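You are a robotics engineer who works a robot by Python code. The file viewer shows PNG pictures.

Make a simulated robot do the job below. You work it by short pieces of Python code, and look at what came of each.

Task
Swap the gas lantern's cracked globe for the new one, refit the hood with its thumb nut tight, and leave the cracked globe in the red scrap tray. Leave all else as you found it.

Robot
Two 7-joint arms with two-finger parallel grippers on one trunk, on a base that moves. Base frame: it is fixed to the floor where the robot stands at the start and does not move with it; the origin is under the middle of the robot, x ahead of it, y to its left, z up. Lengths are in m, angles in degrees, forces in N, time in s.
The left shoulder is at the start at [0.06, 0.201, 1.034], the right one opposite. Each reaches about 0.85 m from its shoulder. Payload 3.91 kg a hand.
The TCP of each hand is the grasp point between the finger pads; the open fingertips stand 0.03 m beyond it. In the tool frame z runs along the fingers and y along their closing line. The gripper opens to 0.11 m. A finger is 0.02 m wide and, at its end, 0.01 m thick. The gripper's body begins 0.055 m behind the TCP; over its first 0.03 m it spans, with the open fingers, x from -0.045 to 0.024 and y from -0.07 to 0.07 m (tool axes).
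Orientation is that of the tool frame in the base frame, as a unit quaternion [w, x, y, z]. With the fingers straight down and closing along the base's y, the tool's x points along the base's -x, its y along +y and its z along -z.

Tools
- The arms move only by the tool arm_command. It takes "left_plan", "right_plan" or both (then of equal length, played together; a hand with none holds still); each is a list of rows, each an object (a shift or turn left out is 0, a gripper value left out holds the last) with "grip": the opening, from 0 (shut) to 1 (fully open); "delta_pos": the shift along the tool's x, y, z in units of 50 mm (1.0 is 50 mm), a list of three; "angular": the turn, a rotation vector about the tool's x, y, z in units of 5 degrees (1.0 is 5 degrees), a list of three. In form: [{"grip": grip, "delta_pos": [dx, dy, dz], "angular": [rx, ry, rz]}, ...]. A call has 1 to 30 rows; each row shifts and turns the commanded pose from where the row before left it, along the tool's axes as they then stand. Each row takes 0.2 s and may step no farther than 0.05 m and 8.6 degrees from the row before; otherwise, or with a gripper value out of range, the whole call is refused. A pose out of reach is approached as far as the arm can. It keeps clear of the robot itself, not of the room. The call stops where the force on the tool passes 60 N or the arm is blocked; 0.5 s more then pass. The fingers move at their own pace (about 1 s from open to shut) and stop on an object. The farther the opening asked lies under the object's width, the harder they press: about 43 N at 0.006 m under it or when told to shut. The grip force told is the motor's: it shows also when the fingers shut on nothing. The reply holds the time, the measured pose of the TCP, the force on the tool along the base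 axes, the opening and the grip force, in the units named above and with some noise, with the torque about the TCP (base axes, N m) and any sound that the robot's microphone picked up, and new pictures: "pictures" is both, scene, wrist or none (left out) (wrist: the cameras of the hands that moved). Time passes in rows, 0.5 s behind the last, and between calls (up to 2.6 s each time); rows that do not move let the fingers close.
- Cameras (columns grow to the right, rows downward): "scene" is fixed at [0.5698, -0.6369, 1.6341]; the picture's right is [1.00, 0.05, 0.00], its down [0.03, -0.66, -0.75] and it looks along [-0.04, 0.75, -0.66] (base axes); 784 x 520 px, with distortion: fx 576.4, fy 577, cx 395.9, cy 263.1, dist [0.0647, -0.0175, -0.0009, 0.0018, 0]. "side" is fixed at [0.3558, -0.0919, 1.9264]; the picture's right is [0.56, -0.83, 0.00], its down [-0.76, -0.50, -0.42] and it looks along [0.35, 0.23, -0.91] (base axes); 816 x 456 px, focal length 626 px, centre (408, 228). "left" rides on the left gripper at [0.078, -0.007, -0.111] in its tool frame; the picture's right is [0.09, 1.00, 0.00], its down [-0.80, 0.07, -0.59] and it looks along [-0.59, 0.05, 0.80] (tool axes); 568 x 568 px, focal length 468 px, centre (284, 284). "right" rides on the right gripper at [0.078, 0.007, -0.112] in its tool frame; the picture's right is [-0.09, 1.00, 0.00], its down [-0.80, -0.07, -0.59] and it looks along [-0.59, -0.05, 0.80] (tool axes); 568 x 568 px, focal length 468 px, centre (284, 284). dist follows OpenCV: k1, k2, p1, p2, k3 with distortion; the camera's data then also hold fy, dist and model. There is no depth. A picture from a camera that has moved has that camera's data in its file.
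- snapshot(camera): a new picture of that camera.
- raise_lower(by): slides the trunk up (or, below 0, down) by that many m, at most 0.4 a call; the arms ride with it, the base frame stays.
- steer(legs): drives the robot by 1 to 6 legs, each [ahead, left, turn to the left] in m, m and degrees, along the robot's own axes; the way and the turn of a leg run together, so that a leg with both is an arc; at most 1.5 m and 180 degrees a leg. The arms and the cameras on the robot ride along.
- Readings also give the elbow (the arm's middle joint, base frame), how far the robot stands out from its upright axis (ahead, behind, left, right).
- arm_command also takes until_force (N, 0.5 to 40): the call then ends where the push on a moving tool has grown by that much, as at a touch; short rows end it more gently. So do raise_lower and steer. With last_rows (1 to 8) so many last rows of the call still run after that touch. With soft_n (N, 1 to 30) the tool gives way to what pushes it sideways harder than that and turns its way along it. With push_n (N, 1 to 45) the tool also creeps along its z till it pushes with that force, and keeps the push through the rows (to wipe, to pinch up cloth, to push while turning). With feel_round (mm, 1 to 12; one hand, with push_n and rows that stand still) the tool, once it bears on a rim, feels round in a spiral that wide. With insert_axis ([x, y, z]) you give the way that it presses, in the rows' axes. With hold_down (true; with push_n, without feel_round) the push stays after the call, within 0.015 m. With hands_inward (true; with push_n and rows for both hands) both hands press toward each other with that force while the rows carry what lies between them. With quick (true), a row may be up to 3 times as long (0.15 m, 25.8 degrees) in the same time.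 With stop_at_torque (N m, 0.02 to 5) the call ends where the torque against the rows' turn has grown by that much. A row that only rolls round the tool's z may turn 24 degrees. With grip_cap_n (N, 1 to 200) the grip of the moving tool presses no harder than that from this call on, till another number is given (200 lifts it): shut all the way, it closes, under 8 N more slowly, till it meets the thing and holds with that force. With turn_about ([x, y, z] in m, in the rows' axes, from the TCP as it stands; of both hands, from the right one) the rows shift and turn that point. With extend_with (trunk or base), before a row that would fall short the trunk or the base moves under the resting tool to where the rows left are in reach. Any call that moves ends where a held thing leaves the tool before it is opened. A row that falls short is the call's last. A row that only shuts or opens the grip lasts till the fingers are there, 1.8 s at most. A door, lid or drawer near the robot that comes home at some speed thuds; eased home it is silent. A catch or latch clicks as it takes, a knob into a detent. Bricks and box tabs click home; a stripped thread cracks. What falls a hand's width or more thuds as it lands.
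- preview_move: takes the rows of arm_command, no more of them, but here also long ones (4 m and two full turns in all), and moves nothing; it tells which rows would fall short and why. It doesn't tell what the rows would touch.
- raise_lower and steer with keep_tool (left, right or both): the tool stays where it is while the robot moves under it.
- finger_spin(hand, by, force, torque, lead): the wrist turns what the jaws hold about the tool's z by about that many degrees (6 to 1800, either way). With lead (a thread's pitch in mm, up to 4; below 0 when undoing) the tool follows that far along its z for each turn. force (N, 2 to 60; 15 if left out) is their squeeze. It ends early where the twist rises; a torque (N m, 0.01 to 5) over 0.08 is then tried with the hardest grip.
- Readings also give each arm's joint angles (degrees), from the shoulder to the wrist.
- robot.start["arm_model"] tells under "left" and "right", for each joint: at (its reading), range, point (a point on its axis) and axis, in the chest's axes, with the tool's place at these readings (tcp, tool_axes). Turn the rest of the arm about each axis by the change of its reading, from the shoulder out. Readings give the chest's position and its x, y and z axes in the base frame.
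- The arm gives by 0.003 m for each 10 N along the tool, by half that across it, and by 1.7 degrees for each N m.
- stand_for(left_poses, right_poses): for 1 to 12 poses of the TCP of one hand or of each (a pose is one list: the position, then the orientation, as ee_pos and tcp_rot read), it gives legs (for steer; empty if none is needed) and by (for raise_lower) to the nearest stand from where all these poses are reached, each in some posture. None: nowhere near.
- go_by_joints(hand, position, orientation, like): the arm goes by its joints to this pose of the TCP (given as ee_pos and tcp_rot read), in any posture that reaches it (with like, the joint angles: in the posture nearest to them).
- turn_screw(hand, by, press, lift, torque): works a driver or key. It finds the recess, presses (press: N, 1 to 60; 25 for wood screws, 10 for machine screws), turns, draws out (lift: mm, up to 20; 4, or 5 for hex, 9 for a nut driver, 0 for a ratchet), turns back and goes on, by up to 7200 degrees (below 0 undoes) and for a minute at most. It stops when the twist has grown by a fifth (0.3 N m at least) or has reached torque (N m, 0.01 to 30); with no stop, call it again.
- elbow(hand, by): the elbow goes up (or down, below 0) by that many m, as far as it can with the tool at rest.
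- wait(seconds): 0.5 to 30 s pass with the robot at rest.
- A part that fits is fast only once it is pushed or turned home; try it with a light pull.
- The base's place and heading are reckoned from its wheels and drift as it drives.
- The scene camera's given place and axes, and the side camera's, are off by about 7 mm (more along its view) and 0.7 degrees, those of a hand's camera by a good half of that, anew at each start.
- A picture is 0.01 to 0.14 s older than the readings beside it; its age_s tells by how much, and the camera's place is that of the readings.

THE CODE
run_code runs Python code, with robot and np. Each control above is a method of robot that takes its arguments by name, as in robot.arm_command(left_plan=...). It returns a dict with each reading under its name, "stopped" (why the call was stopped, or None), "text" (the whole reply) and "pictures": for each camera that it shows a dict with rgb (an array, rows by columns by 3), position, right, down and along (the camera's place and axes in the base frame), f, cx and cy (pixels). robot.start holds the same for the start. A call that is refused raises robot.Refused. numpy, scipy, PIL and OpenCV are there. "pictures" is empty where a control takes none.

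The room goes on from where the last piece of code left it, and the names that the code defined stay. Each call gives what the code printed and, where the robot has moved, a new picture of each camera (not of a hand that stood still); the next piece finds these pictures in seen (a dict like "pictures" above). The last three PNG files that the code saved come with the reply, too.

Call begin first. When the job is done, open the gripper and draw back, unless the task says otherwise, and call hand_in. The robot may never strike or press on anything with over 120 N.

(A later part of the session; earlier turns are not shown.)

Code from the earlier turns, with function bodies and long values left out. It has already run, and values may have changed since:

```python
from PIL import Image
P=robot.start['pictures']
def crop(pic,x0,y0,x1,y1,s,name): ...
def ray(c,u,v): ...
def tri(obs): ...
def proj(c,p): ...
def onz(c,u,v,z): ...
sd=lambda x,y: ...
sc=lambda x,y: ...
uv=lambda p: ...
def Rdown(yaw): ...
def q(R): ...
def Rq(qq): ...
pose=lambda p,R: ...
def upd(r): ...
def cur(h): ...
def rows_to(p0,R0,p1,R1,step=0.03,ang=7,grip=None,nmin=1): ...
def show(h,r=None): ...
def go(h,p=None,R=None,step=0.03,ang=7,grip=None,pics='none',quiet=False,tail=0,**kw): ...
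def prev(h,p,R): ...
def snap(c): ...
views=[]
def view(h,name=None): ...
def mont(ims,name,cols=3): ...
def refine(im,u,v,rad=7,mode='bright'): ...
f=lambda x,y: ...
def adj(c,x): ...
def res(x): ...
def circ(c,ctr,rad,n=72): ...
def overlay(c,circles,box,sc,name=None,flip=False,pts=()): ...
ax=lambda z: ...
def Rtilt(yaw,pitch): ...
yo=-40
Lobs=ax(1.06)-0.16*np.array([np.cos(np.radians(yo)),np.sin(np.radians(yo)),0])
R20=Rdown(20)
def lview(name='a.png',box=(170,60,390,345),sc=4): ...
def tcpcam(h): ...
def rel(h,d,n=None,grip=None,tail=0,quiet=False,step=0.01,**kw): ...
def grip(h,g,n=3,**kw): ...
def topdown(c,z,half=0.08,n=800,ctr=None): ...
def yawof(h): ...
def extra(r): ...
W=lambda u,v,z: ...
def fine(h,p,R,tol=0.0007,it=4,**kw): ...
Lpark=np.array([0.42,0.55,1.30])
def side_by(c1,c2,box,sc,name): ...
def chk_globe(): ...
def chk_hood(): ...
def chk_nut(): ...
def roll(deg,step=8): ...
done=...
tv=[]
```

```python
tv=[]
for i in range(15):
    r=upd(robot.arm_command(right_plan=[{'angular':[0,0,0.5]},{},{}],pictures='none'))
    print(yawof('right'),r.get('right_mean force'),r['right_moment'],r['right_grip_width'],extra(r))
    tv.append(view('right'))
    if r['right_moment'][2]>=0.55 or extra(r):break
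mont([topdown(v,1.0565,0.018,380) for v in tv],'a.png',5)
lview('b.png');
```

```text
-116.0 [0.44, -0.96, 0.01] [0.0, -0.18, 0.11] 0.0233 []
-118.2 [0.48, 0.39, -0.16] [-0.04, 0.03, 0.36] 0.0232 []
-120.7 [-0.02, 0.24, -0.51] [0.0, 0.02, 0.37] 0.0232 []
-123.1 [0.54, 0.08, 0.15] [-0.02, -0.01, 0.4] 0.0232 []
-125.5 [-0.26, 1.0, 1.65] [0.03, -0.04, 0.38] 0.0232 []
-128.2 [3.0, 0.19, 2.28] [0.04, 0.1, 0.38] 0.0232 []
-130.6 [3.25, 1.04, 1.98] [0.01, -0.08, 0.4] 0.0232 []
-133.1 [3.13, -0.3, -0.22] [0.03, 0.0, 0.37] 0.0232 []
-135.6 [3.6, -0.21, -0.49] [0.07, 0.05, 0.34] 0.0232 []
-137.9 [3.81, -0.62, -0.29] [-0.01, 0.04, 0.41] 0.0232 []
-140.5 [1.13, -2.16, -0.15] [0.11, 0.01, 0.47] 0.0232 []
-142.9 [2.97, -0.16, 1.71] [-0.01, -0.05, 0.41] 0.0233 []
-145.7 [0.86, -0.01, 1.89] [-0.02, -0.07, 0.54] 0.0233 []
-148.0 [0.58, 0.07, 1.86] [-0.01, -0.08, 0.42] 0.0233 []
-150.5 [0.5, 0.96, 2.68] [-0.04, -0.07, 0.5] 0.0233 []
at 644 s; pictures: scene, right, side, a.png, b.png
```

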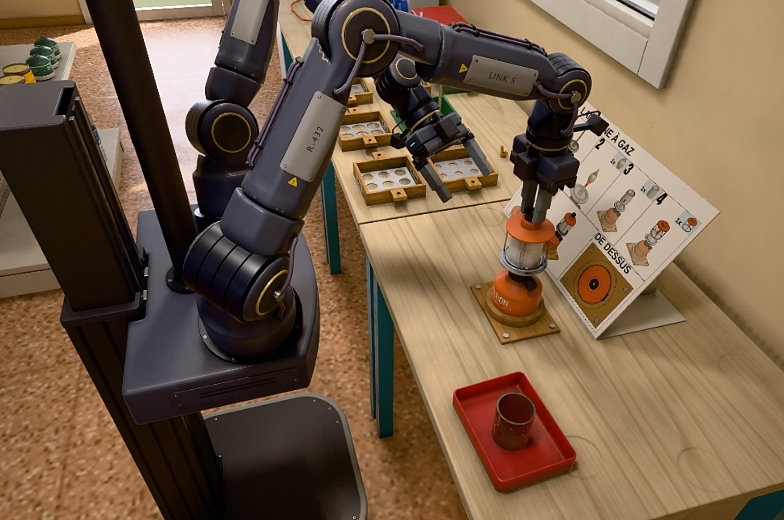

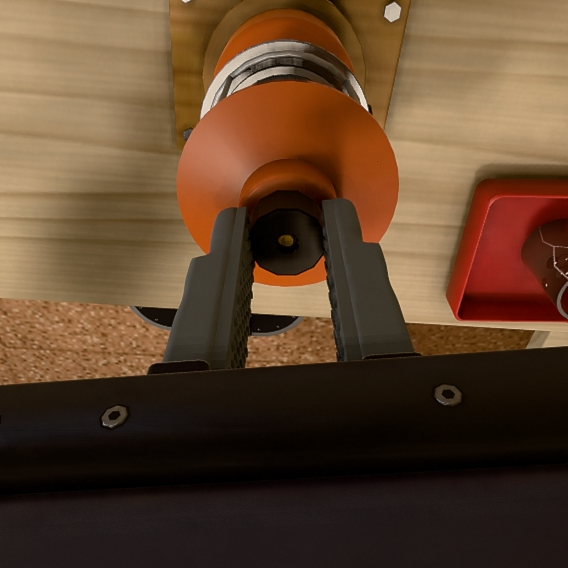

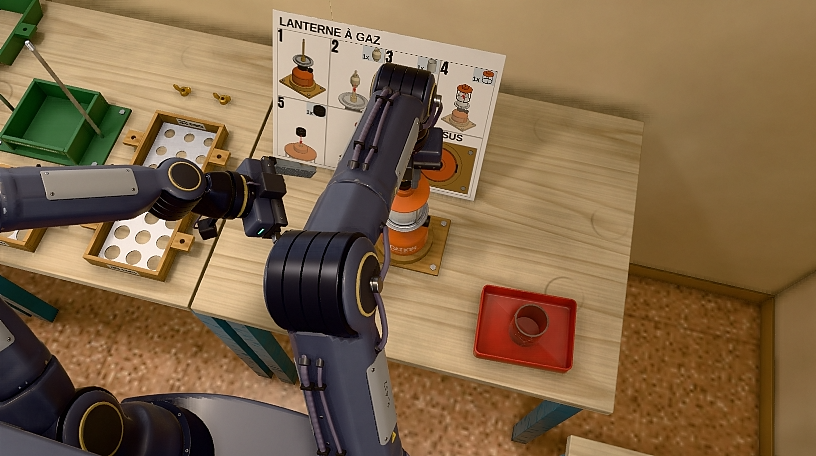

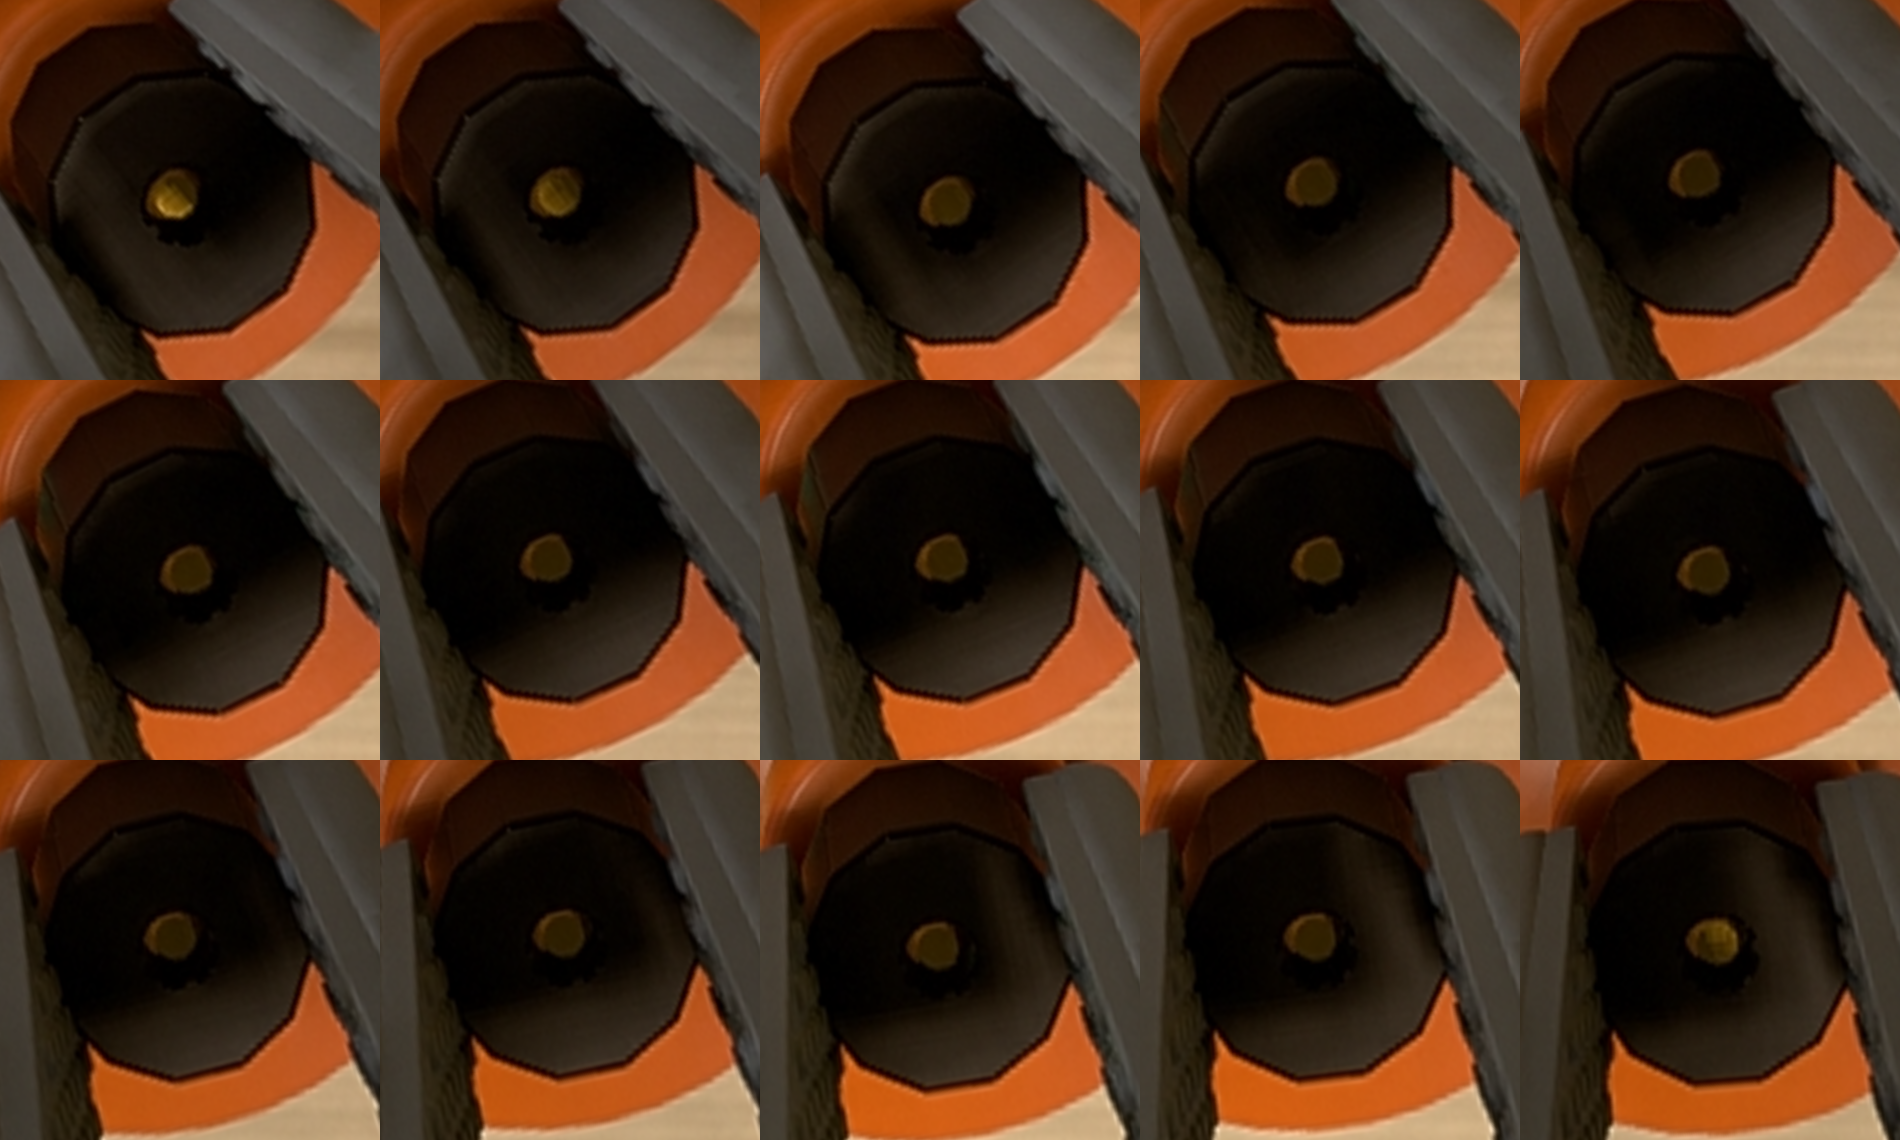

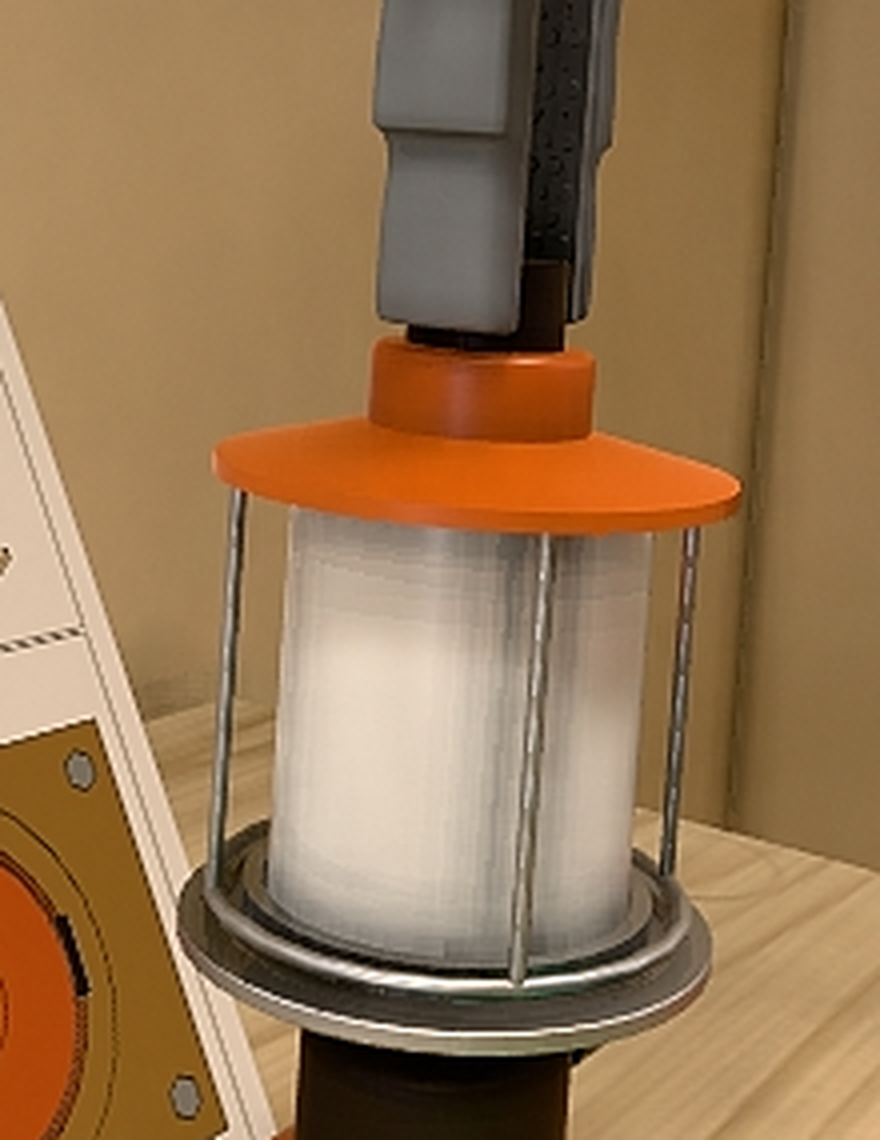

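```python
grip('right',0.45,n=2)
p,R=cur('right');go('right',ax(1.14),R,step=0.008,until_force=4,quiet=True)
roll(-170);go('right',W(0.66,-0.12,1.17),R20,grip=1.0,tail=2)
fin_l=view('left');fin_r=view('right','b.png')
first_l=[v for v in views if v['h']=='left'][0]
ims=[np.array(Image.fromarray(c['rgb']).crop(b).resize((800,1150),Image.LANCZOS).rotate(180)) for c,b in ((first_l,(197,70,357,300)),(fin_l,(192,69,352,299)))]
mont(ims,'a.png',2)
```

```text
right t 645.2 p [0.7587 0.1734 1.0761] z [ 0.002 -0.001 -1.   ] yaw -151.5 F [-0.1, 0.0, 0.3] M [-0.01, 0.02, 0.0] w 0.0493 gf 0.1 stop None J [-42.9, 50.2, -49.7, 72.9, 16.7, 72.0, 170.6]
   >> right joints allow a turn about the tool's z of: [20.0, -360.0]
right t 654.5 p [0.6624 0.1098 1.168 ] z [ 0.008  0.003 -1.   ] yaw 19.7 F [-0.5, 0.3, 0.4] M [-0.01, -0.01, -0.04] w 0.1101 gf 0.0 stop None J [-35.0, 18.7, -17.7, 90.2, -13.8, 77.9, 21.0]
   >> right joints allow a turn about the tool's z of: [210.0, -200.0]
at 654 s; pictures: scene, right, side, b.png, a.png
```

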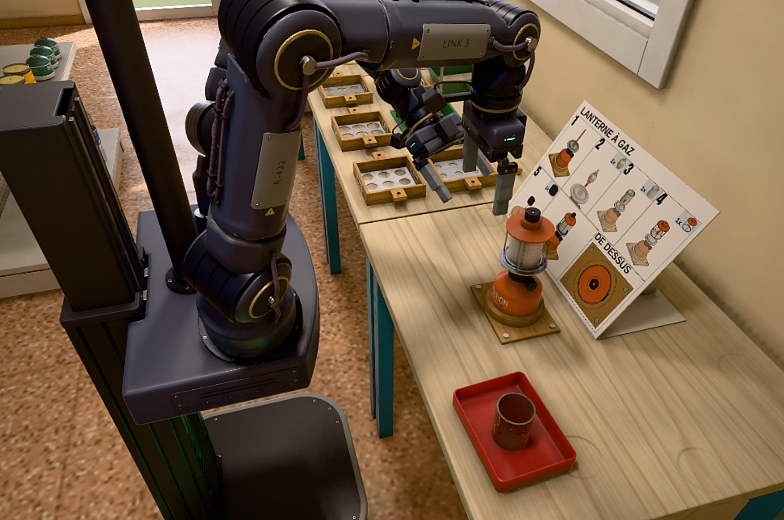

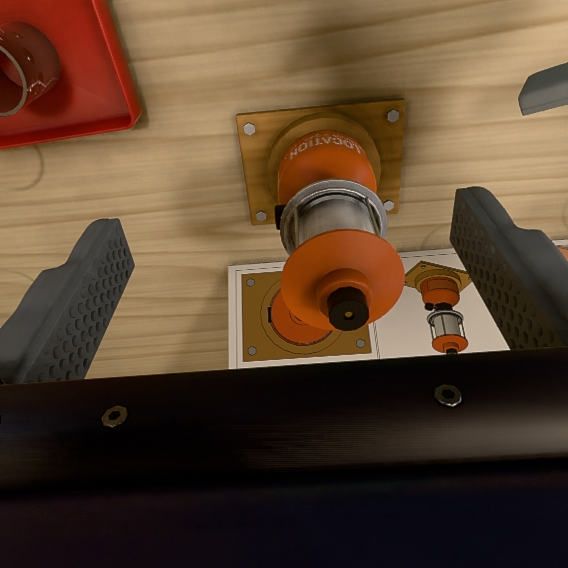

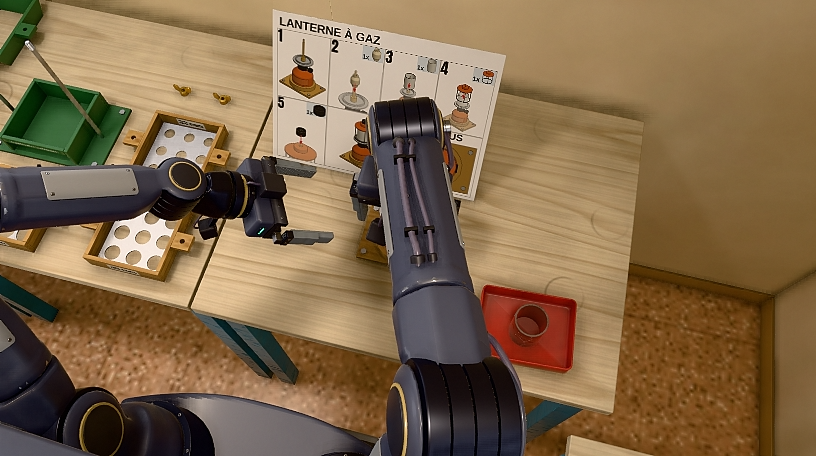

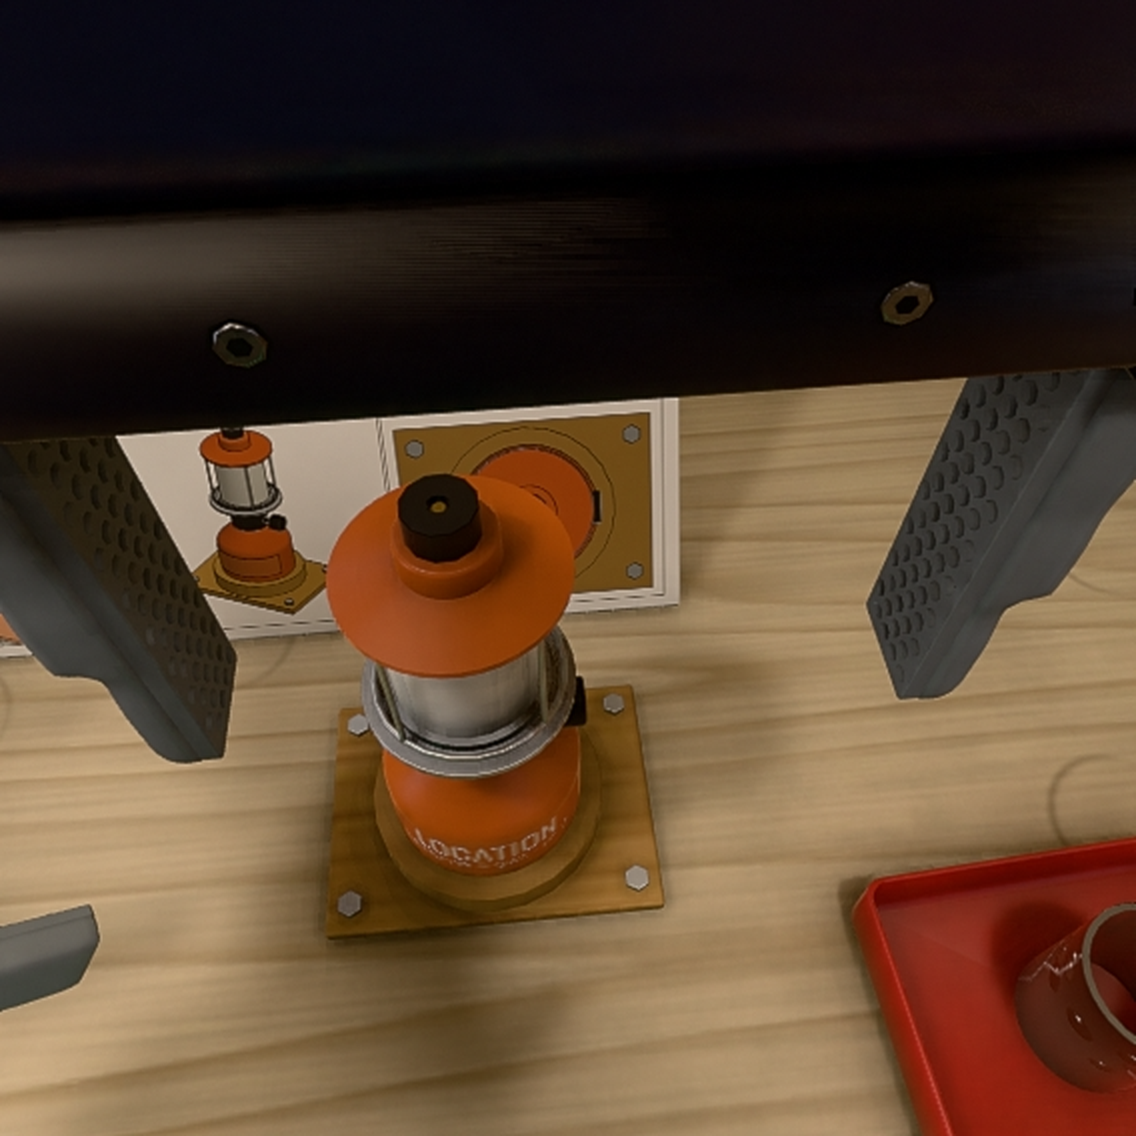

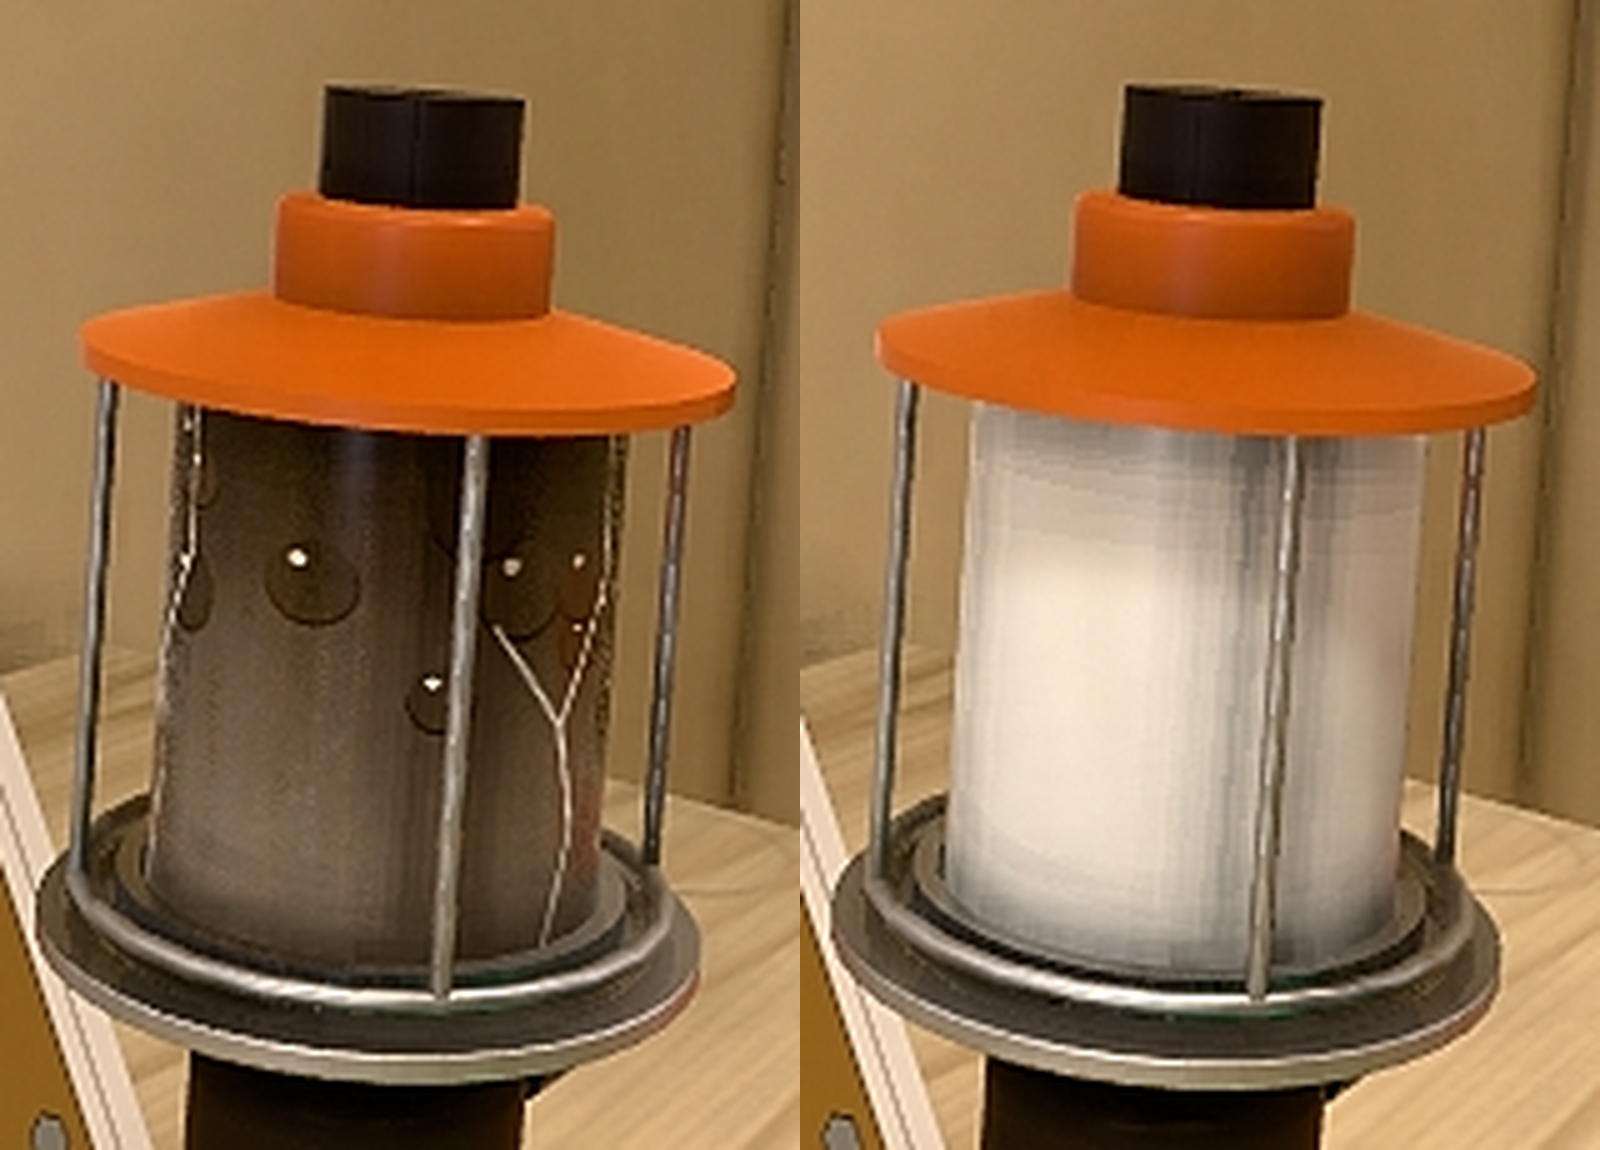

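```python
go('left',Lobs+[-0.04,0.08,0.12],Rtilt(yo,30),quiet=True)
go('left',Lpark,Rdown(20))
go('right',W(0.55,-0.30,1.27),R20,tail=2)
upd(robot.wait(seconds=2))
s1=snap('scene');s2=snap('side')
mont([np.array(Image.fromarray(s['rgb']).crop((300,0,784,520)).resize((871,936),Image.LANCZOS)) for s in (P['scene'],s1)],'a.png',2)
mont([P['side']['rgb'],s2['rgb']],'b.png',1)
```

```text
left t 658.4 p [0.4206 0.5496 1.3013] z [ 0.    -0.002 -1.   ] yaw 19.7 F [0.6, -0.5, -0.6] M [0.04, 0.0, 0.02] w 0.1101 gf 0.0 stop None J [-0.6, -1.3, -2.5, 75.6, -20.6, 104.0, -6.9]
   >> left joints allow a turn about the tool's z of: [160.0, -170.0]
right t 661.1 p [ 0.621  -0.0986  1.2707] z [-0.002 -0.002 -1.   ] yaw 20.3 F [-0.1, -0.8, 0.6] M [-0.01, 0.0, -0.04] w 0.1101 gf 0.0 stop None J [-28.4, -7.4, -22.3, 88.2, -23.2, 100.2, 1.6]
   >> right joints allow a turn about the tool's z of: [170.0, -180.0]
at 663 s; pictures: scene, right, left, side, a.png, b.png
```

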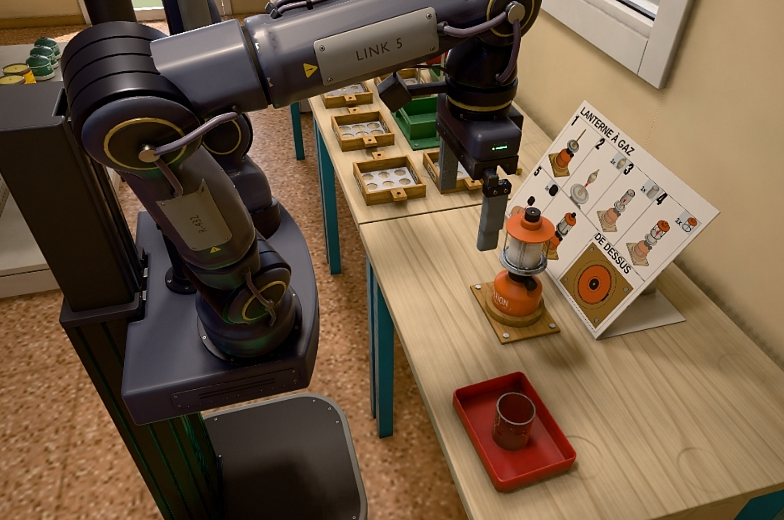

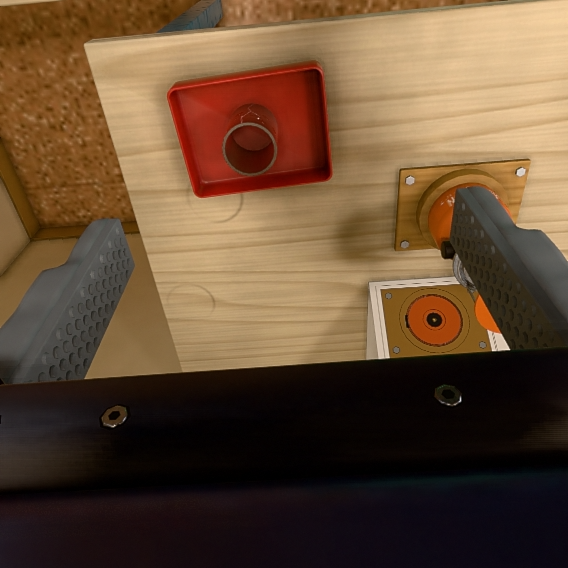

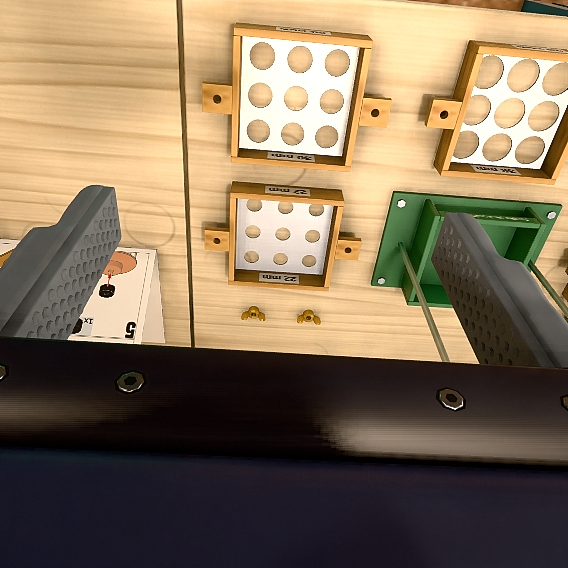

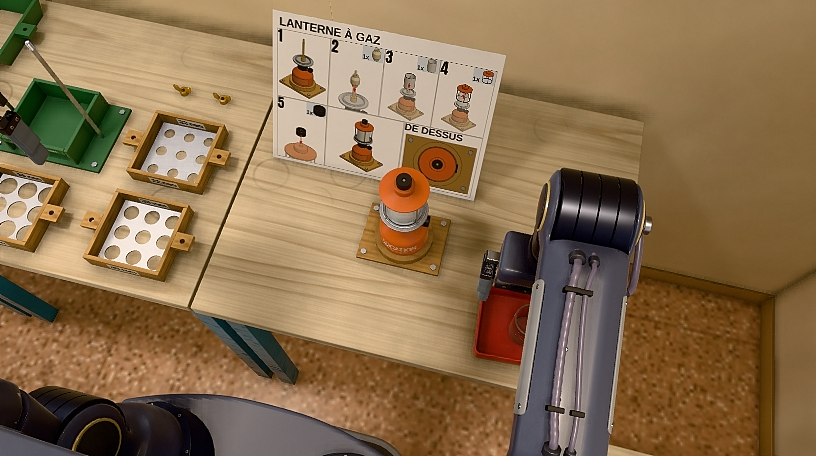

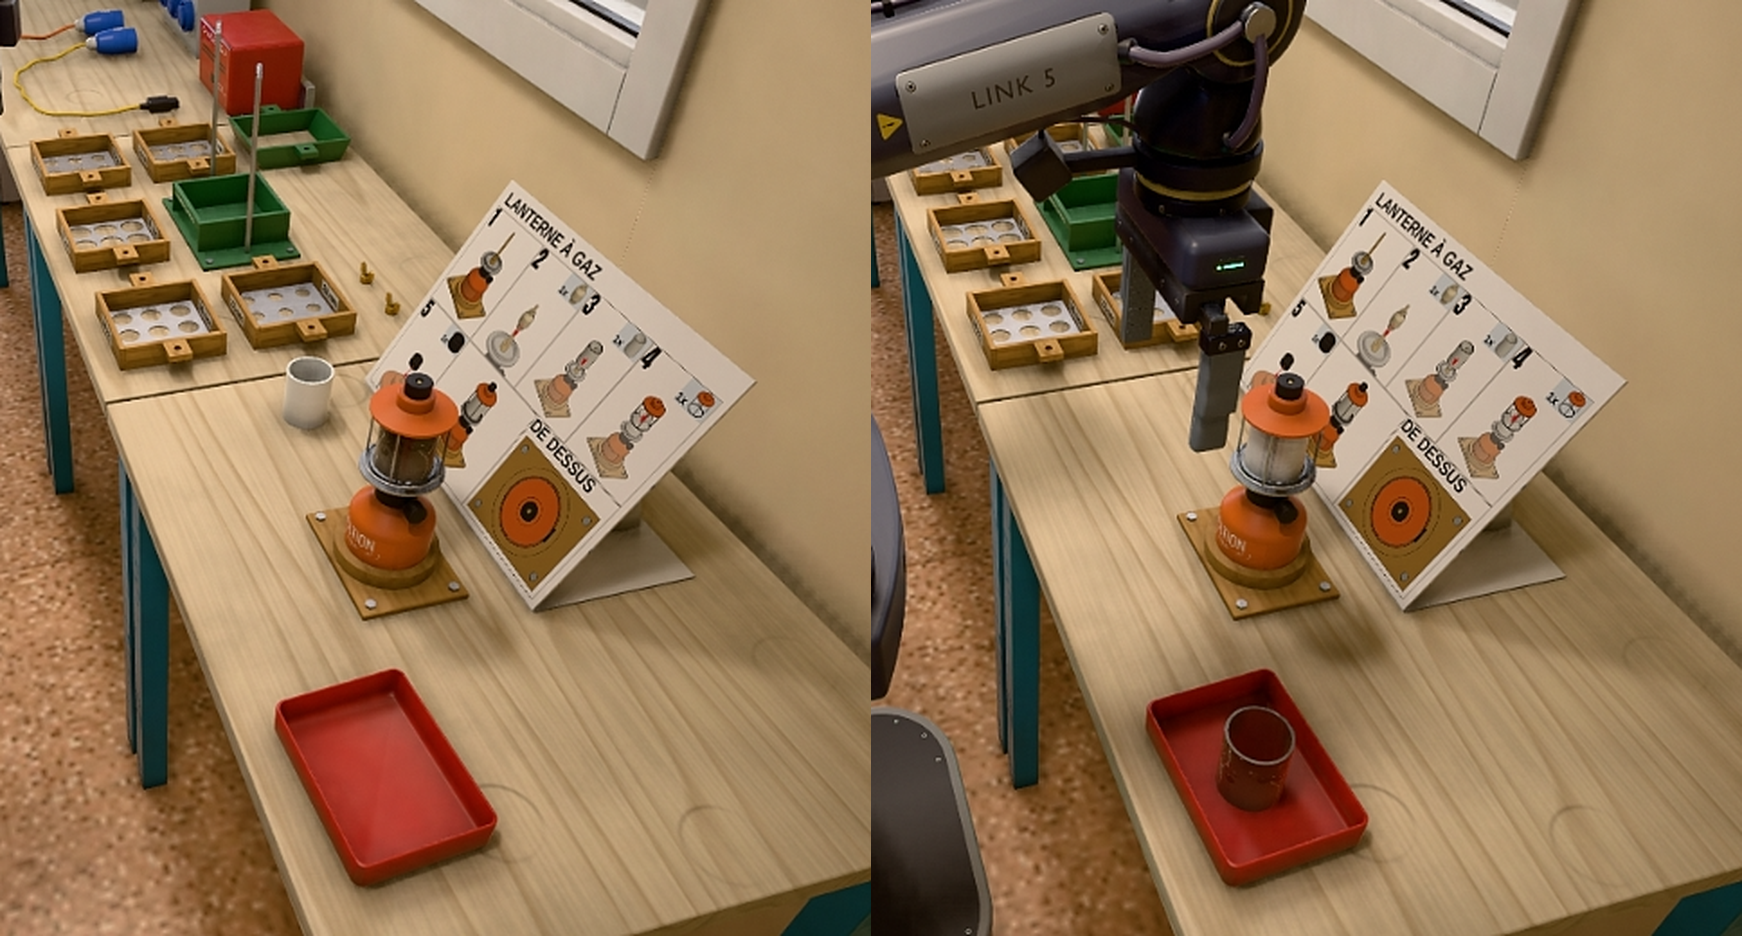

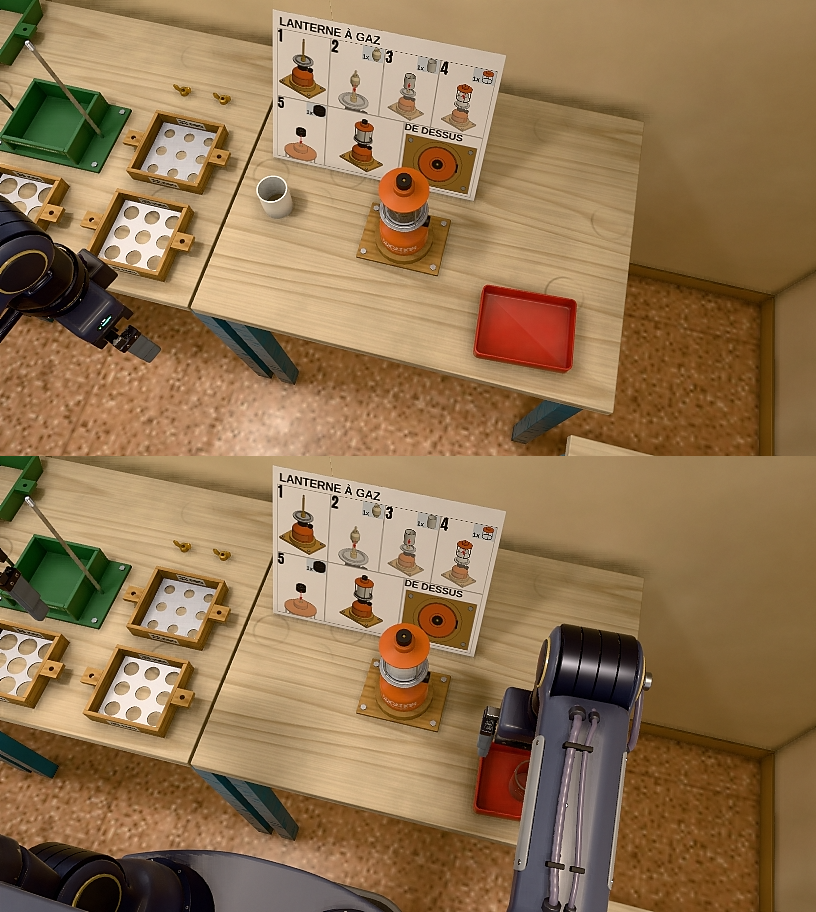

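Request:
hand_in()

```text
Handed in.
```

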